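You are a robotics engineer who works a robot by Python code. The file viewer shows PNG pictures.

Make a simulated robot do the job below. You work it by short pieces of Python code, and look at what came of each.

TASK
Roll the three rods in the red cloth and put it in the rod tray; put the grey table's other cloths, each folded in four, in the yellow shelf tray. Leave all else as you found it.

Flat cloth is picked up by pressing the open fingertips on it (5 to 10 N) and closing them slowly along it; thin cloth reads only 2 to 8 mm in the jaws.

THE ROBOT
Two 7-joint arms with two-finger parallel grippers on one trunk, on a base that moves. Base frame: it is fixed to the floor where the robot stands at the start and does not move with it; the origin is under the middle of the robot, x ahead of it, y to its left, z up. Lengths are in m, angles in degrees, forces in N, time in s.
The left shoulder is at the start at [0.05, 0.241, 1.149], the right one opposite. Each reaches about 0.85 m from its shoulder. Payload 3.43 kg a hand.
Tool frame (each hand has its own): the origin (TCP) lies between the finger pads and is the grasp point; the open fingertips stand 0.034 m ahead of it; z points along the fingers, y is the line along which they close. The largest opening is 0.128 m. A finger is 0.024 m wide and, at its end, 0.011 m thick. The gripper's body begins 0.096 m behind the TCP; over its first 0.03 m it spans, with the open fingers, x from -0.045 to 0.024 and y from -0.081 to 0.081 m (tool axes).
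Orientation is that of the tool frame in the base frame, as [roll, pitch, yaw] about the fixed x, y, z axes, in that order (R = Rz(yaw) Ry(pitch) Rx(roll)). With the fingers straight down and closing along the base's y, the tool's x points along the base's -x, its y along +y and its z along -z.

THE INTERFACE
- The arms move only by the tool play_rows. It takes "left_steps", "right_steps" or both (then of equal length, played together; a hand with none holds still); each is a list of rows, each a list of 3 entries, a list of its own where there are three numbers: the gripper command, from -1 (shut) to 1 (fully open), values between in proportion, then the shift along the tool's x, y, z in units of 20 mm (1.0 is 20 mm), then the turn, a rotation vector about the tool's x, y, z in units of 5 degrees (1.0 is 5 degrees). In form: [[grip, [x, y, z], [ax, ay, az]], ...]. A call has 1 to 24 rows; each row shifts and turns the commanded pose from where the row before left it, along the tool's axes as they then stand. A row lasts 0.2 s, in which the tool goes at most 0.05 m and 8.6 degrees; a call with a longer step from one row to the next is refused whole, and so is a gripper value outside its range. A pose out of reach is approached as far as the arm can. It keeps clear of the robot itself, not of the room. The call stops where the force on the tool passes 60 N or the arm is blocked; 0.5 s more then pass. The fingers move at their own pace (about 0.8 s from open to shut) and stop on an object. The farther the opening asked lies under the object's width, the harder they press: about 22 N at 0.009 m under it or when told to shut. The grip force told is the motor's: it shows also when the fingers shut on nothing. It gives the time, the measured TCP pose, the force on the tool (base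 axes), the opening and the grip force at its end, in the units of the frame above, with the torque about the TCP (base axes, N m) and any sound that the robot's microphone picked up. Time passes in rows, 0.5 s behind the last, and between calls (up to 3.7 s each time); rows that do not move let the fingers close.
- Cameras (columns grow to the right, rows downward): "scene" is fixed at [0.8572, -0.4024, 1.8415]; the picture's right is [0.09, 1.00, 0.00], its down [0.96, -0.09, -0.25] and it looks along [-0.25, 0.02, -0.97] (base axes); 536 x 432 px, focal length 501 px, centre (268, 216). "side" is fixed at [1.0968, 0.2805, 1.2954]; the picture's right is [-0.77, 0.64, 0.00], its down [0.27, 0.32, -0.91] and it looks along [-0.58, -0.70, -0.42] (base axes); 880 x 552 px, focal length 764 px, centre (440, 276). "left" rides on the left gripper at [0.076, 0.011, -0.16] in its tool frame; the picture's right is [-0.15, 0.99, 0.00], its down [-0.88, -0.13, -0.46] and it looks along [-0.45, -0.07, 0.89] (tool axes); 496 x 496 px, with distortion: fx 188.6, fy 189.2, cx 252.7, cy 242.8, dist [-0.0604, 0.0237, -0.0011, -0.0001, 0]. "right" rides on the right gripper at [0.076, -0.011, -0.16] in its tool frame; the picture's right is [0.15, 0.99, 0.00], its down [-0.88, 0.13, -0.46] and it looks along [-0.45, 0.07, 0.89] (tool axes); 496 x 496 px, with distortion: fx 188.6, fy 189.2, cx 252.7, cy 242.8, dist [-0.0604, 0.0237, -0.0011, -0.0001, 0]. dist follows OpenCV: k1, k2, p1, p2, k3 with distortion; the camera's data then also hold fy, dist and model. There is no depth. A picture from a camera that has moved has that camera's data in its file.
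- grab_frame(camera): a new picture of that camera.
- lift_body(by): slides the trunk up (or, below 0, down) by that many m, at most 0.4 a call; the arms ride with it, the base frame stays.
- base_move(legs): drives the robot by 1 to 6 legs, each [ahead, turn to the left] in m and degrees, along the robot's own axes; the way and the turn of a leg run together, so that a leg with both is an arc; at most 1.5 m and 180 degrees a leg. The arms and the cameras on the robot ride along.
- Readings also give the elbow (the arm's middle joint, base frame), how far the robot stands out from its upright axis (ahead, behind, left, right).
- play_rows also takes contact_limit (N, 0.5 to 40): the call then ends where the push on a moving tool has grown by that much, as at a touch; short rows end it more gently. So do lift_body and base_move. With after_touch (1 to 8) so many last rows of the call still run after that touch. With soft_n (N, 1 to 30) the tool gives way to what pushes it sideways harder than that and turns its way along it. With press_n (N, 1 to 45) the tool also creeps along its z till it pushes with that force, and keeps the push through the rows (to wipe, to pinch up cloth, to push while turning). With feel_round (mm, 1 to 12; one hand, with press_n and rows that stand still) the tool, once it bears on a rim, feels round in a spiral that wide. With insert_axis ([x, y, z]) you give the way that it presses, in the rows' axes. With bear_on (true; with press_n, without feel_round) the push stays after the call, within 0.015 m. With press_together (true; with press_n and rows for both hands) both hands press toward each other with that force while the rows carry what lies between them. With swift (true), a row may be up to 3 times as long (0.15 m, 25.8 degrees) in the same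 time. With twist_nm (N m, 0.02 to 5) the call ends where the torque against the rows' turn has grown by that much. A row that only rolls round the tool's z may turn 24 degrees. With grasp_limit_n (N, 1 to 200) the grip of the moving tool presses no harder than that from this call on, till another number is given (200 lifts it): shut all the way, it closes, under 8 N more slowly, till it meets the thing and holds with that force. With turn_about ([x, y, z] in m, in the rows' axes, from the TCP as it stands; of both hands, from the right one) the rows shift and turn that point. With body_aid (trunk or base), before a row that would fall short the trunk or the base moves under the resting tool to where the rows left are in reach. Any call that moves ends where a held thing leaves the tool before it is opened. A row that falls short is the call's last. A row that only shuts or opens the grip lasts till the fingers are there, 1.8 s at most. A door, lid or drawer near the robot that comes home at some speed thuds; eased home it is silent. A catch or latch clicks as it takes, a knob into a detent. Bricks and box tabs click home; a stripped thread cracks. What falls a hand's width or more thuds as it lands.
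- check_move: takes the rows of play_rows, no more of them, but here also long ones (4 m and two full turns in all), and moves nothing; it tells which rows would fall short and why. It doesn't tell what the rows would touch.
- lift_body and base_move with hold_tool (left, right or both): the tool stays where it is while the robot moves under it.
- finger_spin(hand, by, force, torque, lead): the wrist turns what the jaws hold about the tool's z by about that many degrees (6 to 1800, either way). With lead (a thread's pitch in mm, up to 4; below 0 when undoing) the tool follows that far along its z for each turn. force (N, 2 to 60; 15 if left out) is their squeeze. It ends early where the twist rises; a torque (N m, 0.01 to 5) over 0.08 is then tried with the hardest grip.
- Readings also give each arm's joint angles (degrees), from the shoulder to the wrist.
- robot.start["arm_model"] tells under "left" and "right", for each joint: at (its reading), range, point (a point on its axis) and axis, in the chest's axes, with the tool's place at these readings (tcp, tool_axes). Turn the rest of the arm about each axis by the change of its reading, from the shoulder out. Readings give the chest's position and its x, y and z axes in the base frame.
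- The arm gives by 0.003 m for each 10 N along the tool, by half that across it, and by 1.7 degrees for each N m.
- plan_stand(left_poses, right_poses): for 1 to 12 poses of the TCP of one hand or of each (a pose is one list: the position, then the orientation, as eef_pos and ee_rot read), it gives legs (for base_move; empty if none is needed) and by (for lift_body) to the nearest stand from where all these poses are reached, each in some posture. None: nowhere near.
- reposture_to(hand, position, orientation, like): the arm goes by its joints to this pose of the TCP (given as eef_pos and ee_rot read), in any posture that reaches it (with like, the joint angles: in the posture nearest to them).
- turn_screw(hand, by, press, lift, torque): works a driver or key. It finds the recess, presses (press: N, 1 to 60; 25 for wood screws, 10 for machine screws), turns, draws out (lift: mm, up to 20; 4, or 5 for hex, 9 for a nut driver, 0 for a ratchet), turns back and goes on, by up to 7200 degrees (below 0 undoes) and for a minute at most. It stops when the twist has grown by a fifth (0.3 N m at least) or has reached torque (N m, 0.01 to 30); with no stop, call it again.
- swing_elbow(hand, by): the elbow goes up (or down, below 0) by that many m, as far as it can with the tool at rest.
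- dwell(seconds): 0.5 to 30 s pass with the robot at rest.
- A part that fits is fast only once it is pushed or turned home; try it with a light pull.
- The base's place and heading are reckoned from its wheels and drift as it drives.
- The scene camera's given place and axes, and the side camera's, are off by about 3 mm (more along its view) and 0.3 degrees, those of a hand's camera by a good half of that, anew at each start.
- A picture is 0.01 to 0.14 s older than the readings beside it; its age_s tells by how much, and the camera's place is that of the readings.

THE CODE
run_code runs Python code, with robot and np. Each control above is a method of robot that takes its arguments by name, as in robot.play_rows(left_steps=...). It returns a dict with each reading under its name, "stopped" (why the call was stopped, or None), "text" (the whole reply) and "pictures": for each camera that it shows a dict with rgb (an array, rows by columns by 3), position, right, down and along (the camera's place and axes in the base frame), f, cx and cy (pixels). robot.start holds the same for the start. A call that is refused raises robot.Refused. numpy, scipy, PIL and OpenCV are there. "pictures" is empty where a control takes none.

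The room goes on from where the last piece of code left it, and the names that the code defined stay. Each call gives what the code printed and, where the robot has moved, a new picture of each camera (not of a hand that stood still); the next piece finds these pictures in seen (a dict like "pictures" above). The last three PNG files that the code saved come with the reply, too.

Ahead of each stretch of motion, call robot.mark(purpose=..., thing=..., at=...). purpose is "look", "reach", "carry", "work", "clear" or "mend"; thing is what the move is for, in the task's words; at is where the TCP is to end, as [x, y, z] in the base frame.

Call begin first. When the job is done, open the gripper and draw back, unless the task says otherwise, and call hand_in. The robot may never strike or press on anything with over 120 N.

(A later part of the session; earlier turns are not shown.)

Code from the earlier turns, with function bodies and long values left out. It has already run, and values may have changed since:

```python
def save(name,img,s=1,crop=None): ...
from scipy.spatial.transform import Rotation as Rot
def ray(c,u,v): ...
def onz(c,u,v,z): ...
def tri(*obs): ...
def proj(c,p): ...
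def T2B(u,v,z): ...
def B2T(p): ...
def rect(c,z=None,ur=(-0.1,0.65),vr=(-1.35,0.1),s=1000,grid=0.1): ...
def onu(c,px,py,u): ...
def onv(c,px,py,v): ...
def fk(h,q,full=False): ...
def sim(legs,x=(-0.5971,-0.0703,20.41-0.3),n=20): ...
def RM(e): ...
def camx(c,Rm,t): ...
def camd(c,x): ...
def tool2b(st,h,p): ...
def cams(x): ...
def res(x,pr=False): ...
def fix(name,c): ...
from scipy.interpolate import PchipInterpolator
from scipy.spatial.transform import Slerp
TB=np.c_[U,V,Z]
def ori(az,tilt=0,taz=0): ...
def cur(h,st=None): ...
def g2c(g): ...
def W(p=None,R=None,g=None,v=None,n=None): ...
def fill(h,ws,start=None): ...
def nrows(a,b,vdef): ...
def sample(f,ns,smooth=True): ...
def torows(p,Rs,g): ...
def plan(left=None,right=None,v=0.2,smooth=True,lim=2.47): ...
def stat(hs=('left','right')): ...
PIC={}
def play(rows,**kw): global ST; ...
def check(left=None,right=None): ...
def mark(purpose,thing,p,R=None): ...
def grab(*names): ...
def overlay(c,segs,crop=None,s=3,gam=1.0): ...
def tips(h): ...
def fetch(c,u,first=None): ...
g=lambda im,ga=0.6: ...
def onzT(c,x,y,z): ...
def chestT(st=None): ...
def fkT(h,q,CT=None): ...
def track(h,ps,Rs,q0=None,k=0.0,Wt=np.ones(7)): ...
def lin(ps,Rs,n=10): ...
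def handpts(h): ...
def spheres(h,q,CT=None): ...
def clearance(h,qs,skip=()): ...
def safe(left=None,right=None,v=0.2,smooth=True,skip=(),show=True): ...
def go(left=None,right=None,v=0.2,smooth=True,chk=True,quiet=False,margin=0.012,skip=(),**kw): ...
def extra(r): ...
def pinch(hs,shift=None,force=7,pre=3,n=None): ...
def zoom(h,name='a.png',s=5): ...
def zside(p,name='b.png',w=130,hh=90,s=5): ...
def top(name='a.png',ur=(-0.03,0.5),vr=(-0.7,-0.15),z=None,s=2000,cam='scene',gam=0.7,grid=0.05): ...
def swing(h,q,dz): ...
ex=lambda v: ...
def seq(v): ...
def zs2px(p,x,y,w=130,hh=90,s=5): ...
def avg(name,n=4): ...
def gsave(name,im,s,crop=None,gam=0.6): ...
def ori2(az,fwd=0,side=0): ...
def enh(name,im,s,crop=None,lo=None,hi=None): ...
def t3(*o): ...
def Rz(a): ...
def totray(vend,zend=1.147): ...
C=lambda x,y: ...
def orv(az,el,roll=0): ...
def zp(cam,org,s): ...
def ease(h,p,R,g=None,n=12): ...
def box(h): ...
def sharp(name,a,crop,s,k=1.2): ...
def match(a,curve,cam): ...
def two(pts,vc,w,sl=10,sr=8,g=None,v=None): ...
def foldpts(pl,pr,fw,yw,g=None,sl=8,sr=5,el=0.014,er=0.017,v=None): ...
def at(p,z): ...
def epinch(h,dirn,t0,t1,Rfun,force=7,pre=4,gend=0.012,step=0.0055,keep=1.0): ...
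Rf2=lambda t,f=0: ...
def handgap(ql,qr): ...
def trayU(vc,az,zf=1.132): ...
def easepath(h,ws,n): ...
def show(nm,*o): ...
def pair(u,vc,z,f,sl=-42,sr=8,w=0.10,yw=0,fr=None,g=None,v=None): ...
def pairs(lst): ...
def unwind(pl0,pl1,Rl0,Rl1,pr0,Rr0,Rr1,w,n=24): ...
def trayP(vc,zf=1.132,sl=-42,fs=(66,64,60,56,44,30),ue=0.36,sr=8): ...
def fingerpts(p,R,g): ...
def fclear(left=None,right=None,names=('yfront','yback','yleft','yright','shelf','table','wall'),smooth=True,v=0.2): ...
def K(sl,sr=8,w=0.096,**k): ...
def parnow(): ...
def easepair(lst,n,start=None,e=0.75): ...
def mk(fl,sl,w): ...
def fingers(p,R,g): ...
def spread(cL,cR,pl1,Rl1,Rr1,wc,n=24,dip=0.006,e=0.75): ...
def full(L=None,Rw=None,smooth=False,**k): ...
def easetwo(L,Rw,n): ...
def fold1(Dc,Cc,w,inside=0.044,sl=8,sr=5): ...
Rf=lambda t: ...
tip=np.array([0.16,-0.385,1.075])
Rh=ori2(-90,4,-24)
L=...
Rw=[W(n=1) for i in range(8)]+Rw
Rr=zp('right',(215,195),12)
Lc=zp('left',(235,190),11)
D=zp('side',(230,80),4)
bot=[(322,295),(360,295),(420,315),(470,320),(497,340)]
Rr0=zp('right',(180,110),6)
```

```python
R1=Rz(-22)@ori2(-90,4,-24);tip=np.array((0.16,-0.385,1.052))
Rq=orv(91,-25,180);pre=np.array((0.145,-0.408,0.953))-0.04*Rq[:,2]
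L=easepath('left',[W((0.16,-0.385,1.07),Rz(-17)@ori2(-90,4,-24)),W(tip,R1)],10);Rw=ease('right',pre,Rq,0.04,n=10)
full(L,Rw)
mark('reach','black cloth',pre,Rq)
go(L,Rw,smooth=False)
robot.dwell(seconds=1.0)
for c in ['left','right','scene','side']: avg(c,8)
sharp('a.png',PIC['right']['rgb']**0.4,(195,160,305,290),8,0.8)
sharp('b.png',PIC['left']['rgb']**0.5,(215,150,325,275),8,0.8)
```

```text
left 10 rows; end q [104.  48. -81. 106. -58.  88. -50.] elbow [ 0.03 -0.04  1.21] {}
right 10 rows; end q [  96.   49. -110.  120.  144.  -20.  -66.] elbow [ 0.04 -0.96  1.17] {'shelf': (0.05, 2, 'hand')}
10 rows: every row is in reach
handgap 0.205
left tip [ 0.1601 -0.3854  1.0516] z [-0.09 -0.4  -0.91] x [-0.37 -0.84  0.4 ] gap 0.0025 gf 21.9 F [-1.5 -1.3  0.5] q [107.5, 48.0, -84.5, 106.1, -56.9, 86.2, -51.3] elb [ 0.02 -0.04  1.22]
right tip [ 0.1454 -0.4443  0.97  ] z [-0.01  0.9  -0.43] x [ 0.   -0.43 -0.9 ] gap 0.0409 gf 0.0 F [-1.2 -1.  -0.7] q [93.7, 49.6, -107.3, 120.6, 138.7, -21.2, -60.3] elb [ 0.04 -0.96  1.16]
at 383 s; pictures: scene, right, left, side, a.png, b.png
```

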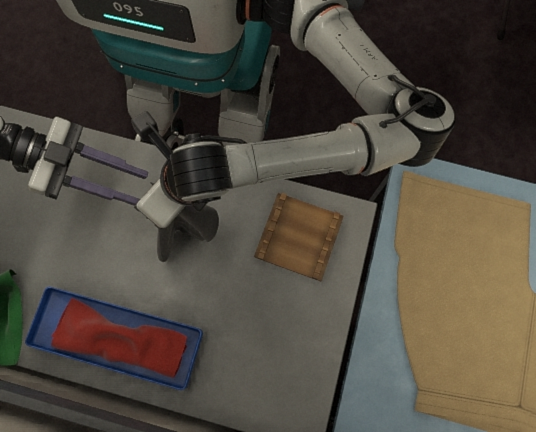

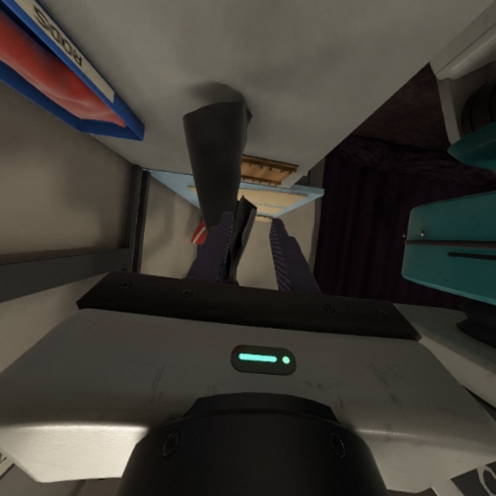

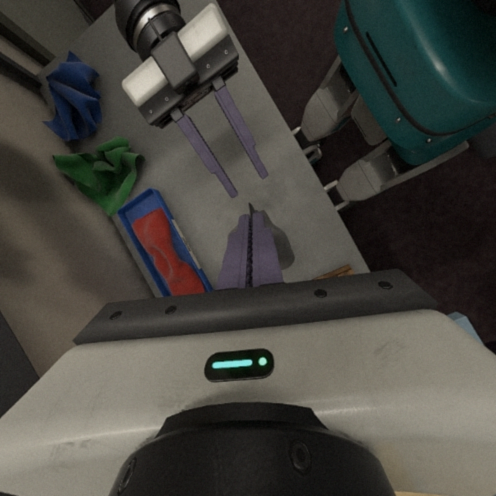

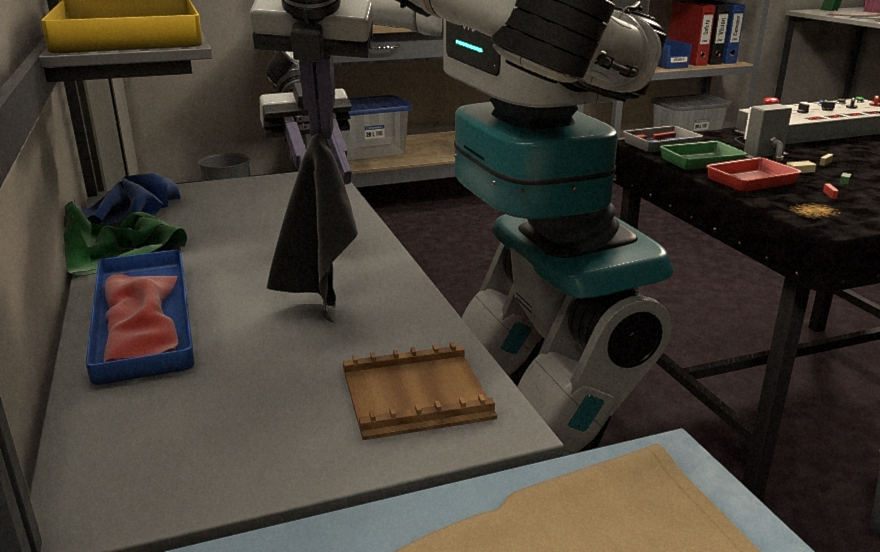

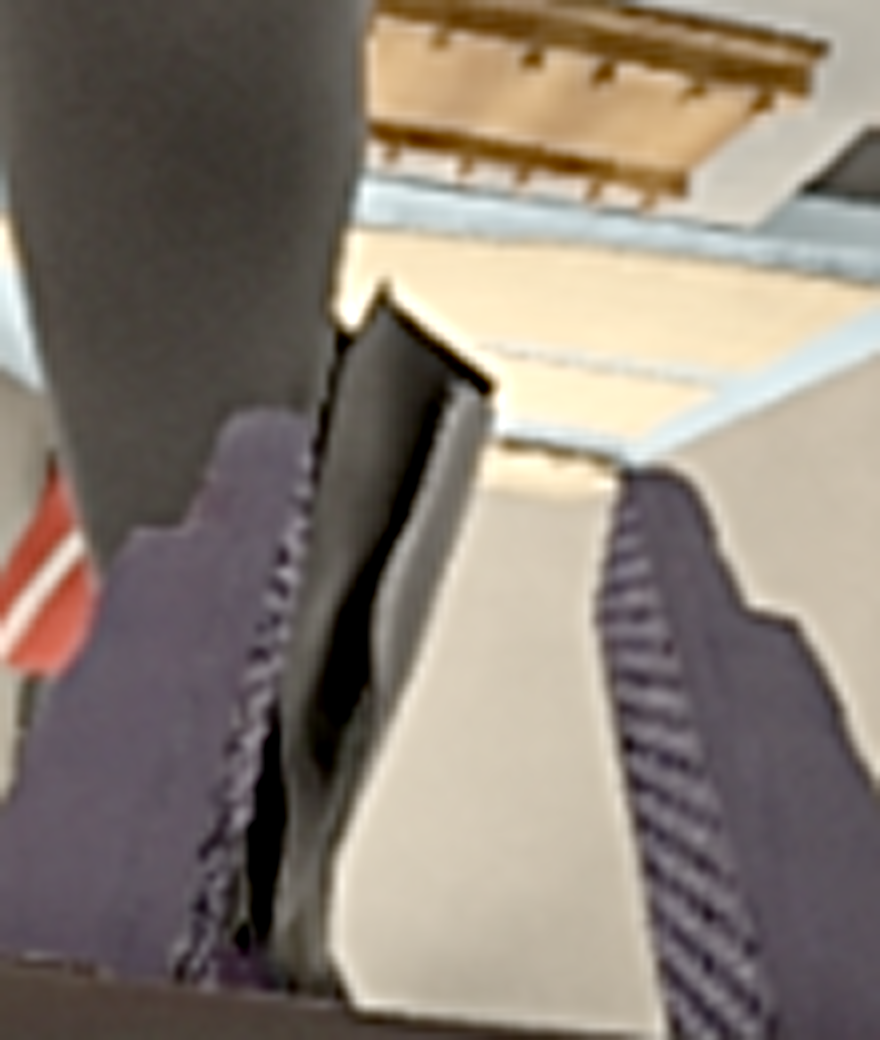

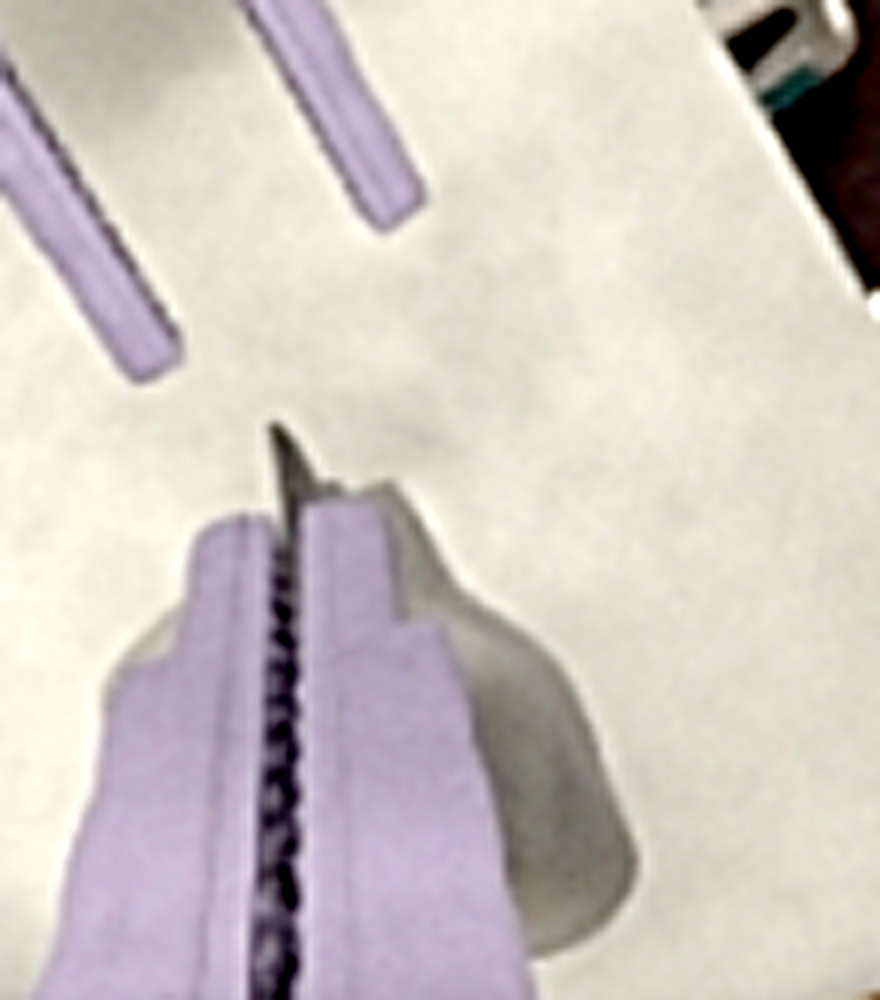

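```python
Rr=zp('right',(195,160),8);Lc=zp('left',(215,150),8);pr,RR=cur('right')
for nm,a,b in [('outer',(388,485),(452,385)),('inner',(335,485),(385,288))]:
    T,e=t3(Lc(*a),Rr(*b));print(nm,T,e,((T-pr)@RR).round(4))
def rayat(o,vv):
    a,d=ray(PIC[o[0]],*o[1:]);a=B2T(a);d=TB.T@d;return a+d*(vv-a[1])/d[1]
for q in [(335,370),(315,480),(295,620),(340,250),(330,340)]:
    print(q,[((rayat(Rr(*q),vv)-pr)@RR).round(3) for vv in (-0.405,-0.38)])
sharp('c.png',PIC['scene']['rgb']**0.5,(140,170,240,275),9,0.8)
gsave('a.png',PIC['side']['rgb'],5,(250,120,380,340),0.4)
```

```text
outer [ 0.1447 -0.4043  0.9447] 0.0007 [0.0059 0.0001 0.047 ]
inner [ 0.1561 -0.4116  0.932 ] 0.0022 [ 0.0205 -0.0113  0.0457]
(335, 370) [array([ 0.006, -0.02 ,  0.046]), array([-0.001, -0.021,  0.07 ])]
(315, 480) [array([-0.01 , -0.021,  0.038]), array([-0.019, -0.022,  0.062])]
(295, 620) [array([-0.031, -0.021,  0.028]), array([-0.042, -0.022,  0.051])]
(340, 250) [array([ 0.023, -0.022,  0.054]), array([ 0.018, -0.023,  0.079])]
(330, 340) [array([ 0.01 , -0.021,  0.048]), array([ 0.003, -0.022,  0.072])]
at 383 s; pictures: c.png, a.png
```

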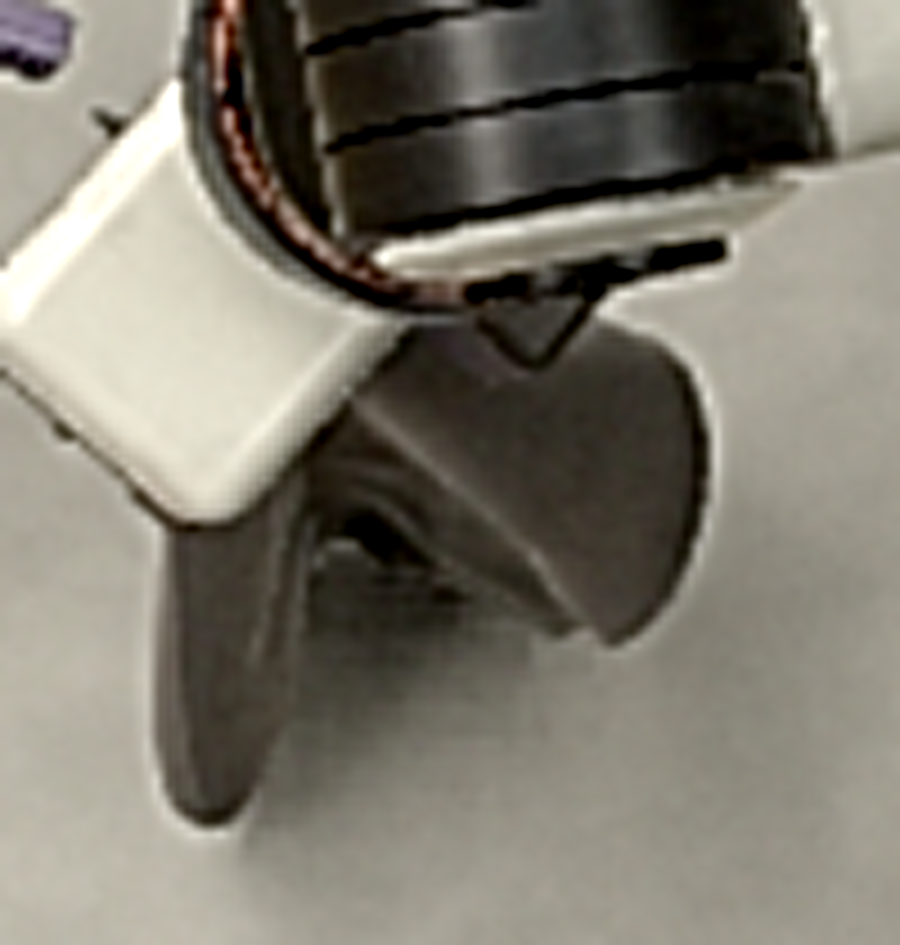

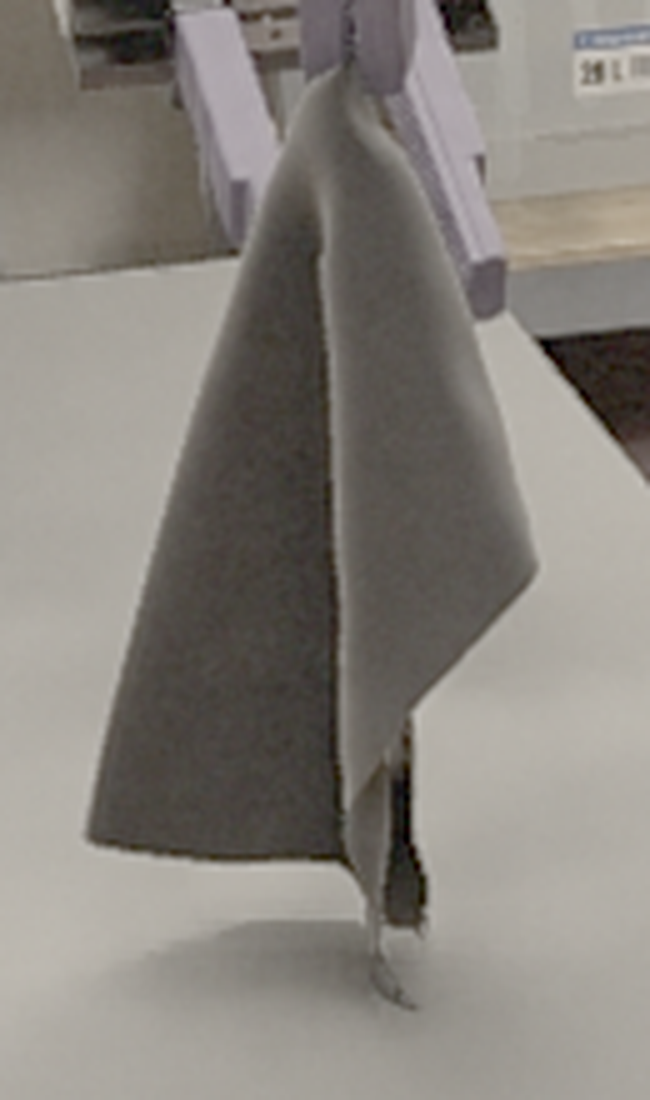

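```python
t1=pr+RR@np.array([-0.002,-0.0055,0.026]);t2=pr+RR@np.array([-0.002,-0.0055,0.05]);t3_=pr+RR@np.array([-0.002,0.001,0.066])
mark('reach','black cloth',t3_,RR)
go(right=easepath('right',[W(t1,RR,0.04),W(t2,RR,0.04),W(t3_,RR,0.04)],8),smooth=False)
for c in ['left','right']: avg(c,6)
sharp('a.png',PIC['right']['rgb']**0.4,(195,160,305,290),8,0.8)
sharp('b.png',PIC['left']['rgb']**0.5,(215,150,325,275),8,0.8)
```

```text
right tip [ 0.1424 -0.3833  0.9439] z [-0.01  0.9  -0.43] x [ 0.   -0.43 -0.9 ] gap 0.0409 gf 0.0 F [-1.3  0.5 -0.5] q [93.0, 36.7, -111.2, 116.6, 134.3, -11.1, -54.4] elb [ 0.08 -0.91  1.16]
at 386 s; pictures: scene, right, side, a.png, b.png
```

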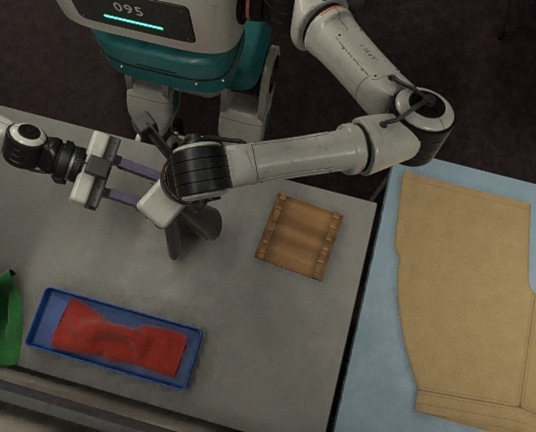

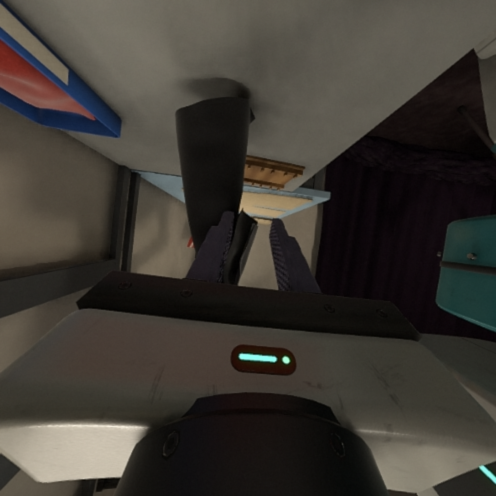

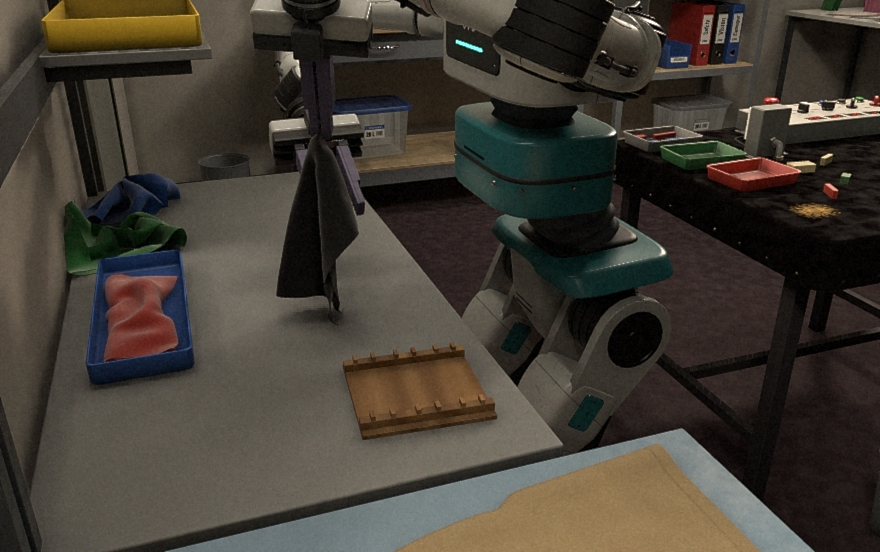

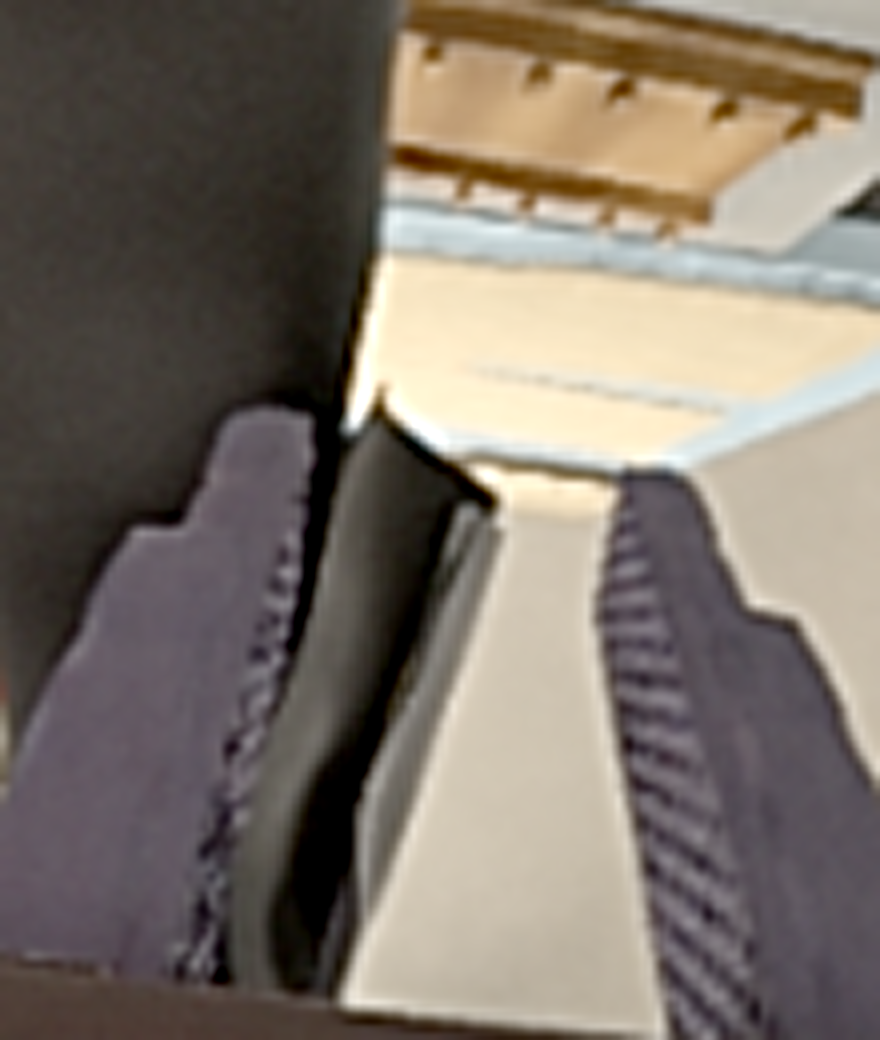

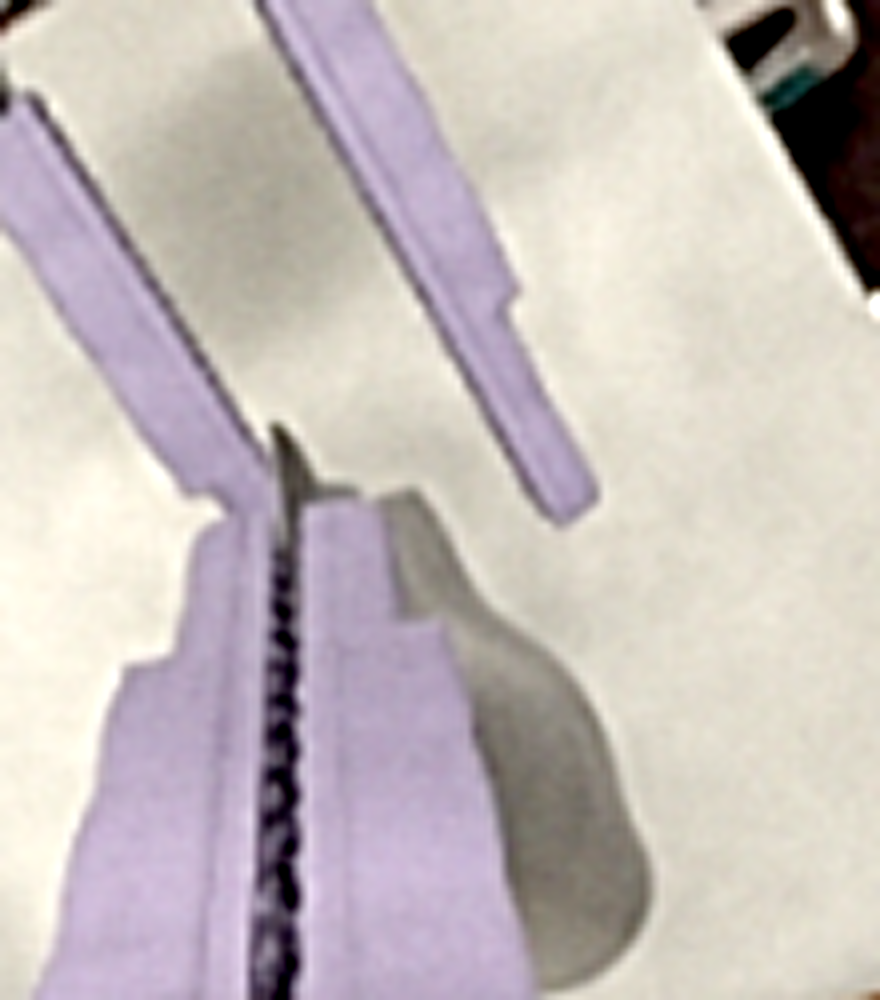

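```python
pr,RR=cur('right')
for nm,a,b in [('outer',(415,490),(465,505)),('inner',(355,487),(381,395))]:
    T,e=t3(Lc(*a),Rr(*b));print(nm,T,e,((T-pr)@RR).round(4))
go(right=[W(pr+0.005*RR[:,2]-0.002*RR[:,1],g=0.018,n=2),W(g=0.0,n=1)],smooth=False)
for c in ['left','right','side']: avg(c,6)
sharp('a.png',PIC['right']['rgb']**0.4,(195,160,305,290),8,0.8)
sharp('b.png',PIC['left']['rgb']**0.5,(215,150,325,275),8,0.8)
```

```text
outer [ 0.1409 -0.4008  0.9426] 0.0013 [ 0.0087  0.0018 -0.0153]
inner [ 0.1525 -0.4091  0.9315] 0.0021 [ 0.0223 -0.0097 -0.0182]
right tip [ 0.1447 -0.3791  0.9419] z [-0.01  0.9  -0.43] x [ 0.   -0.43 -0.9 ] gap 0.0028 gf 22.4 F [-1.6 -0.1 -0.2] q [92.7, 35.7, -111.3, 115.7, 134.7, -10.8, -54.9] elb [ 0.09 -0.9   1.16]
at 388 s; pictures: scene, right, side, a.png, b.png
```

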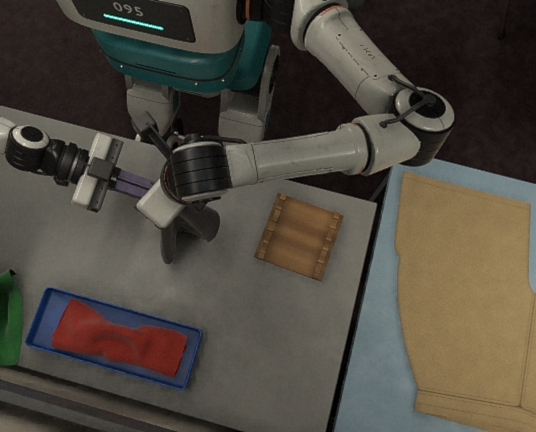

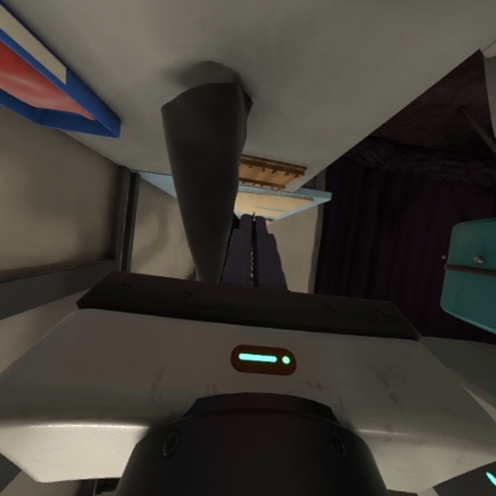

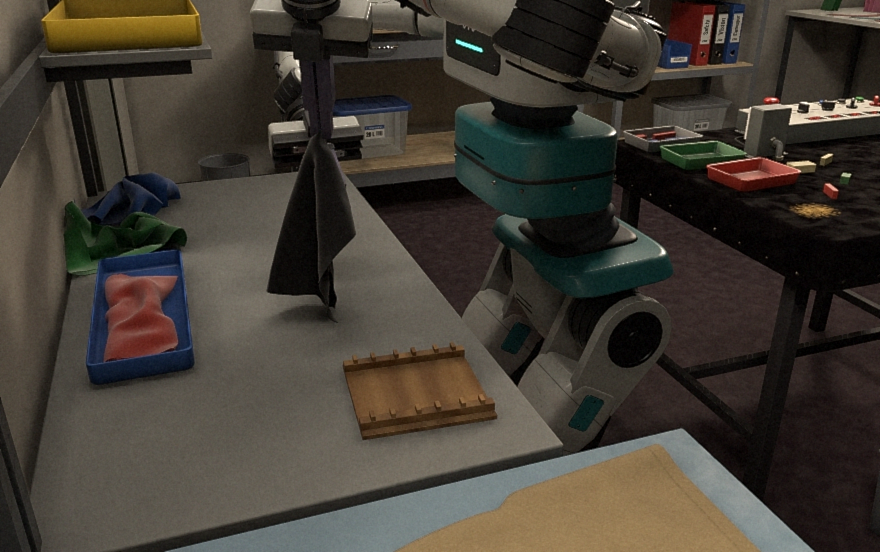

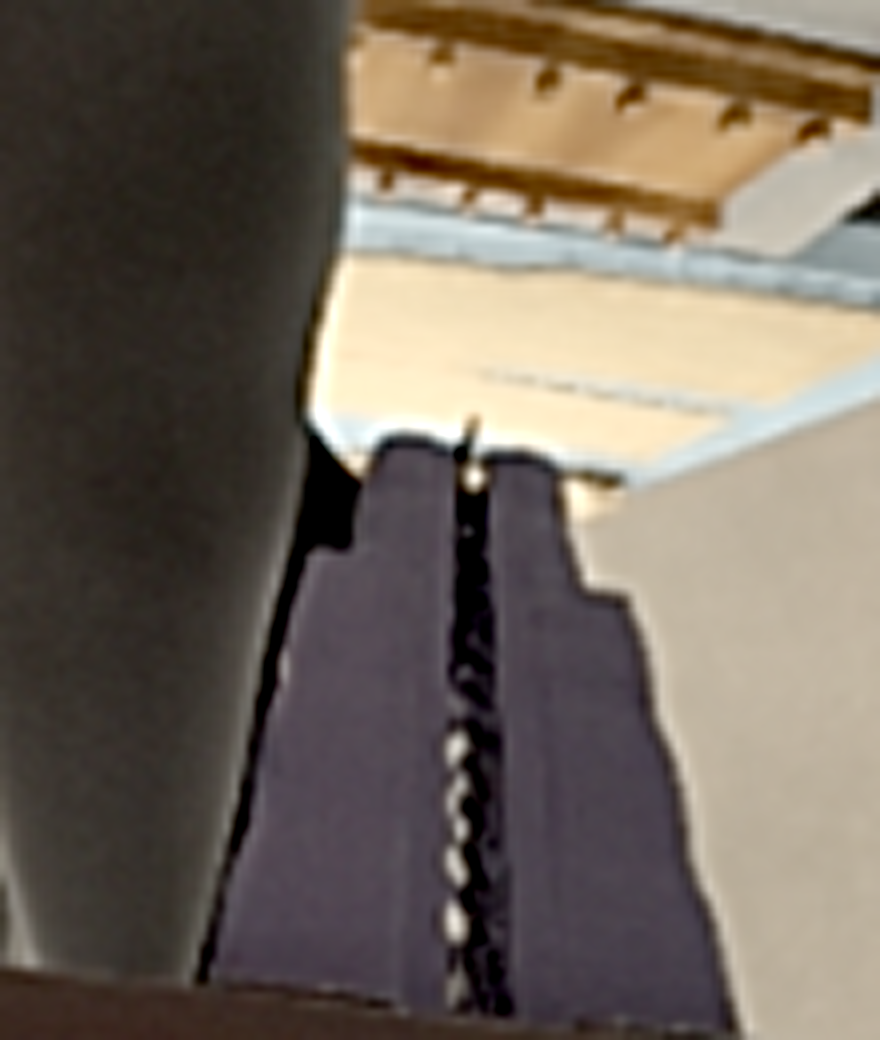

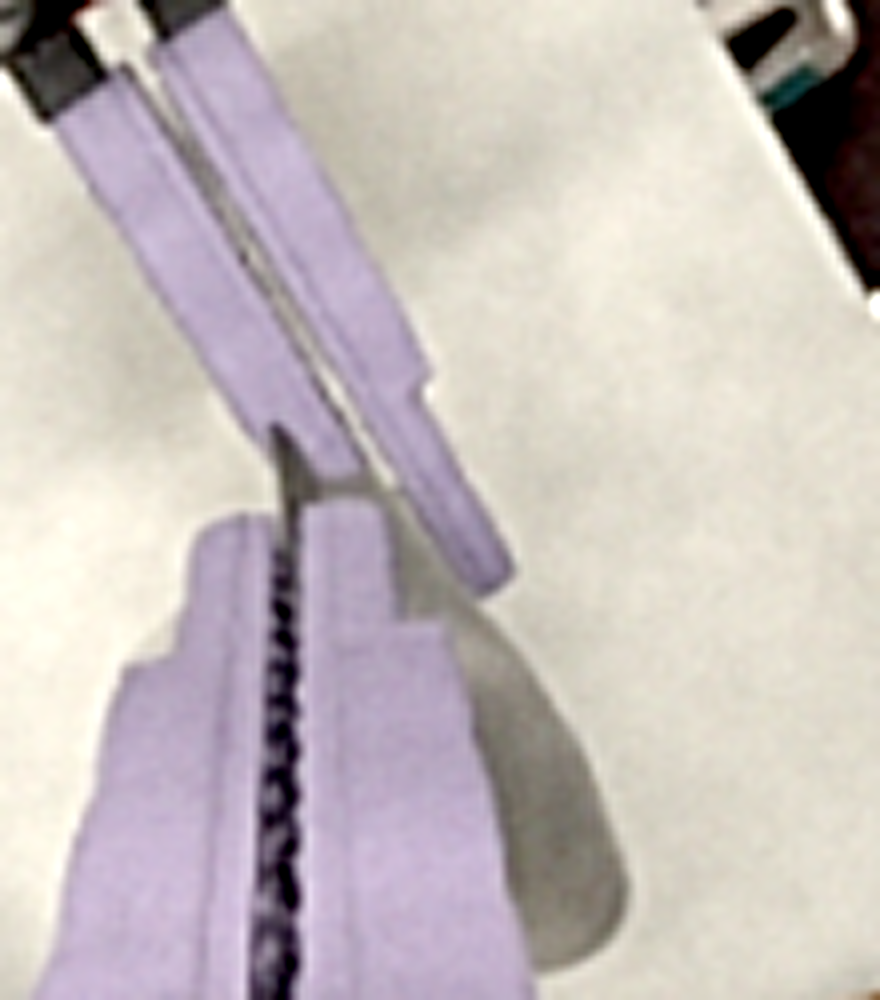

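```python
def spread2(cL,cR,Wl,Wr,n=20,dip=0.008,e=0.7):
    (pl0,Rl0),(pr0,Rr0)=cur('left'),cur('right');a0=pl0+Rl0@cL;b0=pr0+Rr0@cR;a1=Wl['p']+Wl['R']@cL;b1=Wr['p']+Wr['R']@cR
    s=np.arange(1,n+1)/n;s=np.clip(s-np.sin(2*np.pi*s)/(2*np.pi)*e,0,1);d0=b0-a0;d1=b1-a1;L=[];Rw=[];l0,l1=np.linalg.norm(d0),np.linalg.norm(d1)
    sl=Slerp([0,1],Rot.from_matrix([Rl0,Wl['R']]));sr=Slerp([0,1],Rot.from_matrix([Rr0,Wr['R']]))
    ax=np.cross(d0,d1);ang=np.arctan2(np.linalg.norm(ax),d0@d1);ax/=np.linalg.norm(ax);print('corner distance',l0.round(3),l1.round(3))
    for a in s:
        P=a0+(a1-a0)*a;d=Rot.from_rotvec(ax*ang*a).apply(d0/l0)*(l0*(1-a)+l1*a-dip*np.sin(np.pi*a))
        Rl=sl(a).as_matrix();Rr_=sr(a).as_matrix();L.append(W(P-Rl@cL,Rl,n=1));Rw.append(W(P+d-Rr_@cR,Rr_,n=1))
    return L,Rw
def pair(u,vc,z,f,sl=-42,sr=8,w=0.10,yw=0,fr=None,g=None,v=None,dz=0):
    e=Rz(yw)@np.array([0,1.,0]);c=np.array([u,vc,z])
    return W(c+e*w/2-[0,0,dz/2],Rz(yw)@ori2(-90,f,sl),g,v),W(c-e*w/2+[0,0,dz/2],Rz(yw)@ori2(-90,f if fr is None else fr,sr),g,v)
def easepair(lst,n,start=None,e=0.75):
    P=[np.r_[parnow(),cur('right')[0][2]-cur('left')[0][2]] if start is None else start]
    for a in lst:
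        k=a[-1];P.append([a[0],a[1],a[2],a[3],k['sl'],k['sr'],k['w'],k.get('yw',0),k.get('g',P[-1][8]),k.get('dz',0)])
    P=np.array(P,float);d=np.maximum(np.linalg.norm(np.diff(P[:,:3],axis=0),axis=1),0.002*np.abs(np.diff(P[:,3:6],axis=0)).max(1))+1e-4;k=np.r_[0,np.cumsum(d)]/d.sum();k[-1]=1
    s=np.arange(1,n+1)/n;s=np.clip(s-np.sin(2*np.pi*s)/(2*np.pi)*e,0,1);Q=PchipInterpolator(k,P)(s) if len(P)>2 else P[0]+(P[1]-P[0])*s[:,None]
    L=[];Rw=[]
    for q in Q:
        a,b=pair(q[0],q[1],q[2],q[3],q[4],q[5],q[6],q[7],g=float(q[8]),dz=q[9]);a['n']=b['n']=1;L.append(a);Rw.append(b)
    return L,Rw
cL=np.array([0.016,0,-0.022]);cR=np.array([0.009,0,-0.021]);w2=0.104
Wl,Wr=pair(0.145,-0.52,1.17,15,-42,8,w2,dz=0.008)
L,Rw=spread2(cL,cR,Wl,Wr,20);full(L,Rw)
```

```text
corner distance 0.137 0.119
left 20 rows; end q [113.  50. -73. 118. -60.  68. -21.] elbow [ 0.01 -0.03  1.24] {}
right 20 rows; end q [ 155.   31. -111.  106.  135.  -80.  -24.] elbow [-0.05 -0.88  1.4 ] {}
20 rows: every row is in reach
handgap 0.131
at 388 s; pictures: scene, side
```

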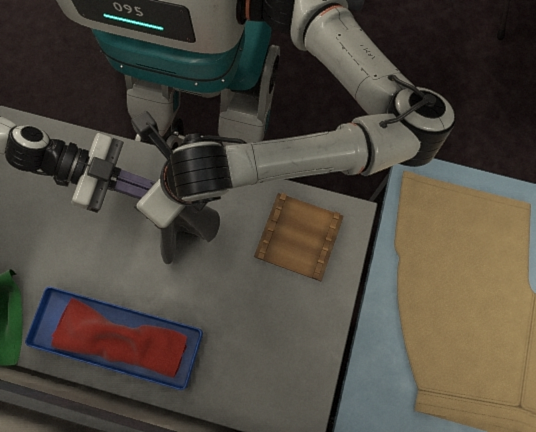

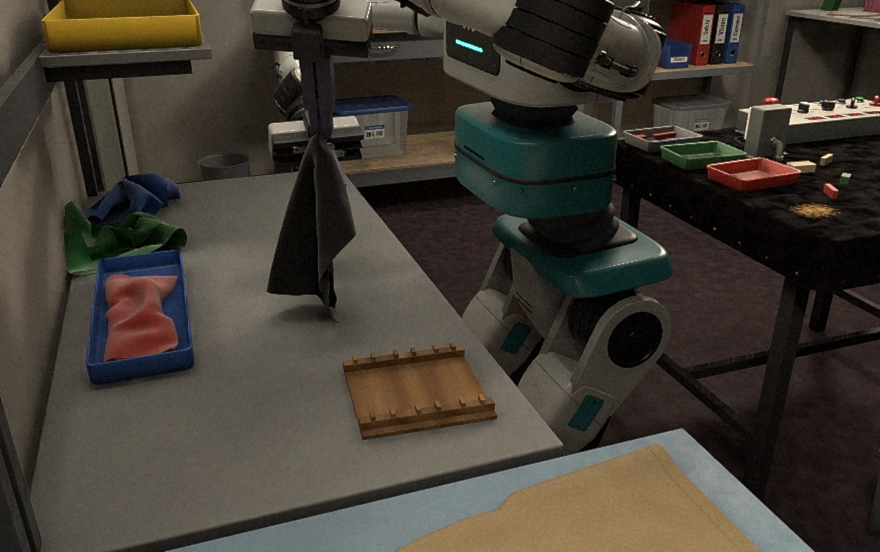

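```python
mark('carry','black cloth',Wr['p'],Wr['R'])
go(L,Rw,smooth=False)
for c in ['left','right','side','scene']: avg(c,3)
gsave('a.png',PIC['side']['rgb'],4,(220,0,420,260),0.45)
gsave('b.png',np.hstack([PIC['left']['rgb'][60:300,150:350],PIC['right']['rgb'][60:300,150:350]]),4,None,0.5)
vc=-0.75
carry=[(0.155,-0.60,1.28,28,K(-42,8,w2,dz=0.01)),(0.185,-0.68,1.415,50,K(-42,8,w2,dz=0.012)),(0.25,vc+0.008,1.465,60,K(-42,8,w2,dz=0.012)),(0.308,vc,1.457,62,K(-42,8,w2,dz=0.012))]
L,Rw=easepair(carry,22);full(L,Rw)
```

```text
left tip [ 0.1444 -0.4697  1.1679] z [ 0.19 -0.68 -0.71] x [-0.18 -0.73  0.66] gap 0.0025 gf 22.3 F [-3.6 -4.5  2.3] q [115.2, 51.1, -76.0, 117.7, -57.9, 65.8, -22.3] elb [ 0.   -0.03  1.24]
right tip [ 0.1454 -0.5722  1.1727] z [ 0.25  0.14 -0.96] x [ 0.04 -0.99 -0.14] gap 0.0028 gf 22.3 F [-0.1  5.4 -3. ] q [150.1, 32.1, -105.4, 105.4, 132.0, -83.3, -21.5] elb [-0.04 -0.89  1.38]
left 22 rows; end q [135.  -4. -76.  50. -83.  58. -47.] elbow [ 0.03 -0.29  1.37] {}
right 22 rows; end q [150.  47. -89.  73.  95. -86. -65.] elbow [-0.06 -0.95  1.34] {}
22 rows: every row is in reach
handgap 0.131
at 393 s; pictures: scene, right, left, side, a.png, b.png
```

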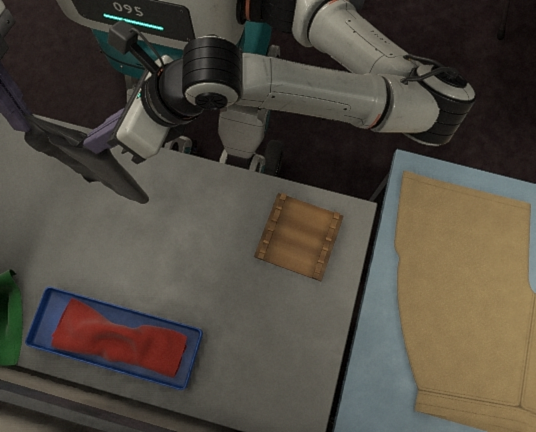

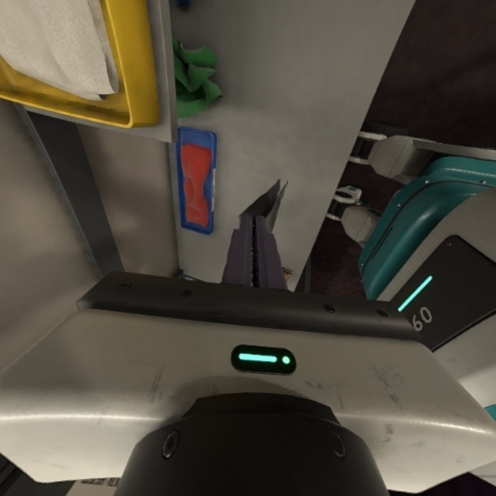

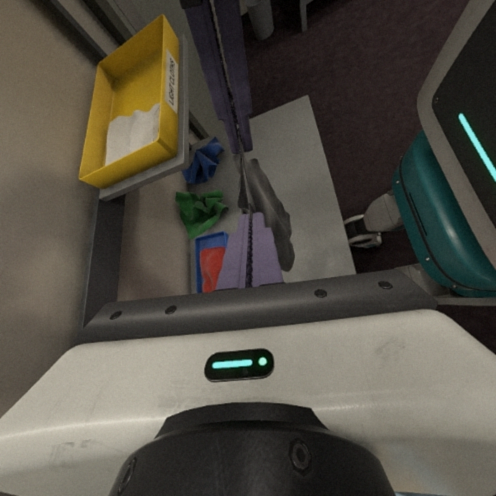

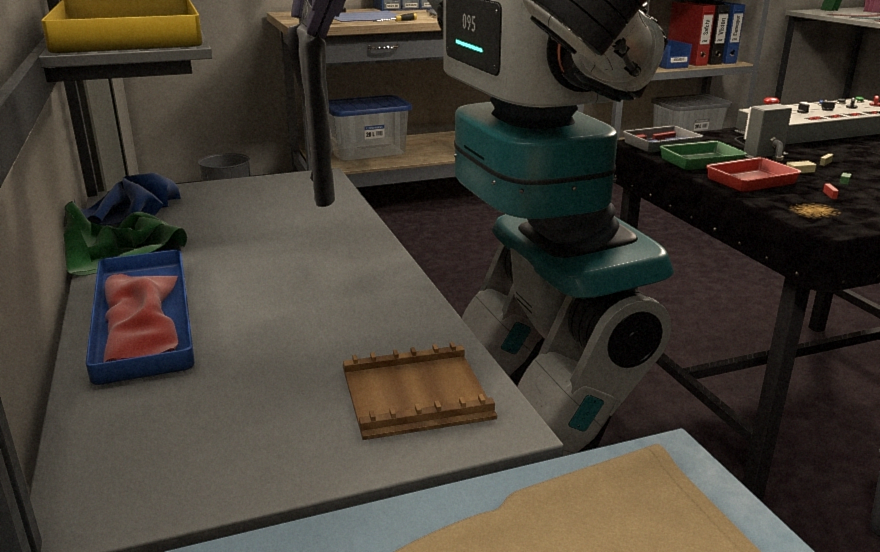

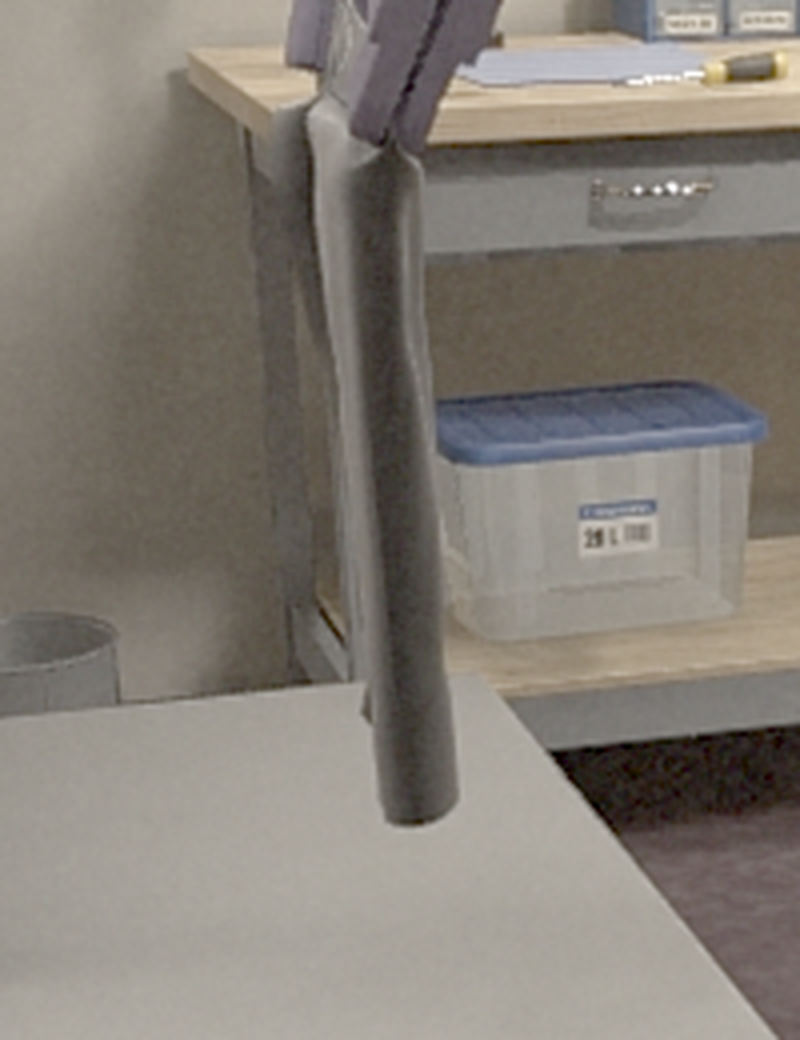

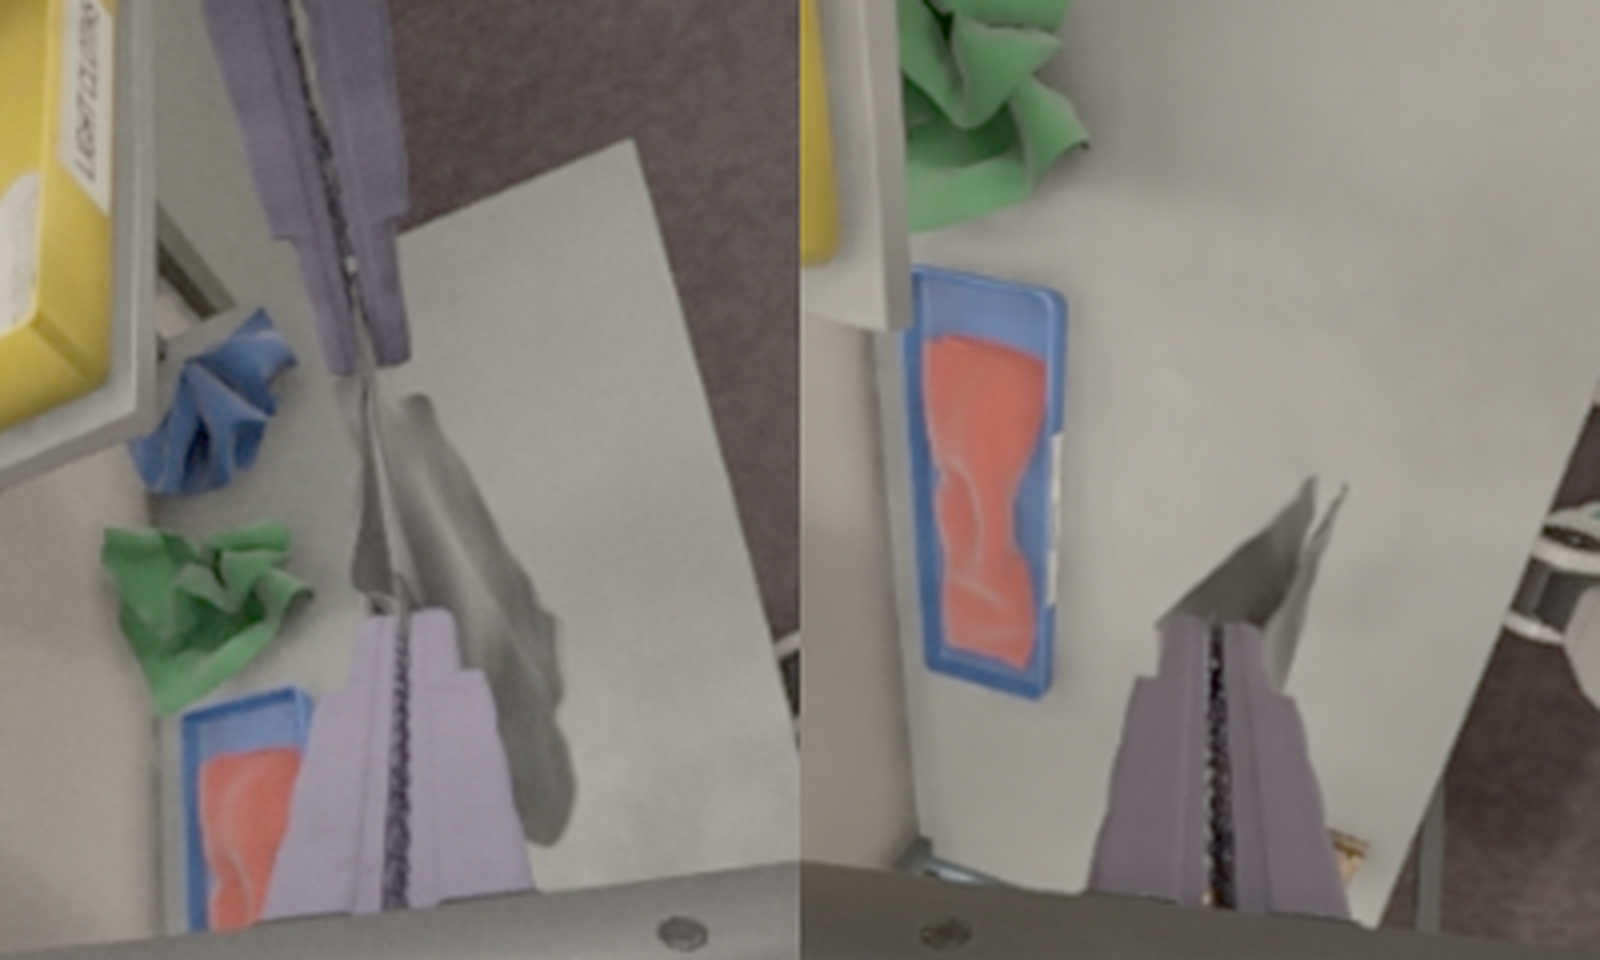

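```python
D=zp('side',(220,0),4);Lc=zp('left',(150,60),4);Rr=lambda x,y:('right',150+(x-800)/4,60+y/4)
print('spine foot',t3(D(420,824),('scene',147,201)),t3(D(420,824),Lc(548,845)))
print('open',t3(Lc(425,397),Rr(1347,487)),t3(Lc(400,400),Rr(1313,478)),t3(D(368,720),Rr(1313,478)))
```

```text
spine foot (array([ 0.1554, -0.4397,  0.9317]), np.float64(0.0011)) (array([ 0.1545, -0.4395,  0.932 ]), np.float64(0.0002))
open (array([ 0.1344, -0.6057,  1.1014]), np.float64(0.0116)) (array([ 0.145 , -0.6064,  1.1031]), np.float64(0.0109)) (array([ 0.15  , -0.5625,  0.9328]), np.float64(0.0005))
at 393 s; pictures: none, as the robot has not moved
```

```python
w2=0.097;vc=-0.752;k=lambda sl=-42,**kw:K(sl,8,w2,dz=0.003,**kw)
carry=[(0.155,-0.60,1.28,28,k()),(0.185,-0.68,1.41,50,k()),(0.25,vc+0.008,1.455,60,k()),(0.312,vc,1.445,62,k())]
L,Rw=easepair(carry,22)
mark('carry','black cloth',Rw[-1]['p'],Rw[-1]['R'])
go(L,Rw,smooth=False)
robot.dwell(seconds=0.6)
for c in ['left','right','side']: avg(c,3)
gsave('a.png',np.hstack([PIC['left']['rgb'],PIC['right']['rgb']]),1.9,None,0.6)
gsave('b.png',PIC['side']['rgb'],4,(30,0,280,100),0.6)
```

```text
left tip [ 0.3122 -0.704   1.4381] z [ 0.66 -0.66 -0.36] x [-0.59 -0.75  0.3 ] gap 0.0025 gf 22.0 F [-1.1 -1.6  3.5] q [134.5, -4.0, -77.7, 51.8, -83.1, 56.8, -45.9] elb [ 0.03 -0.29  1.37]
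right tip [ 0.311  -0.8017  1.4471] z [ 0.87  0.14 -0.46] x [ 0.12 -0.99 -0.06] gap 0.0028 gf 21.9 F [ 0.3  2.8 -2.1] q [146.0, 49.8, -85.0, 77.2, 92.6, -86.2, -62.6] elb [-0.06 -0.96  1.33]
at 399 s; pictures: scene, right, left, side, a.png, b.png
```

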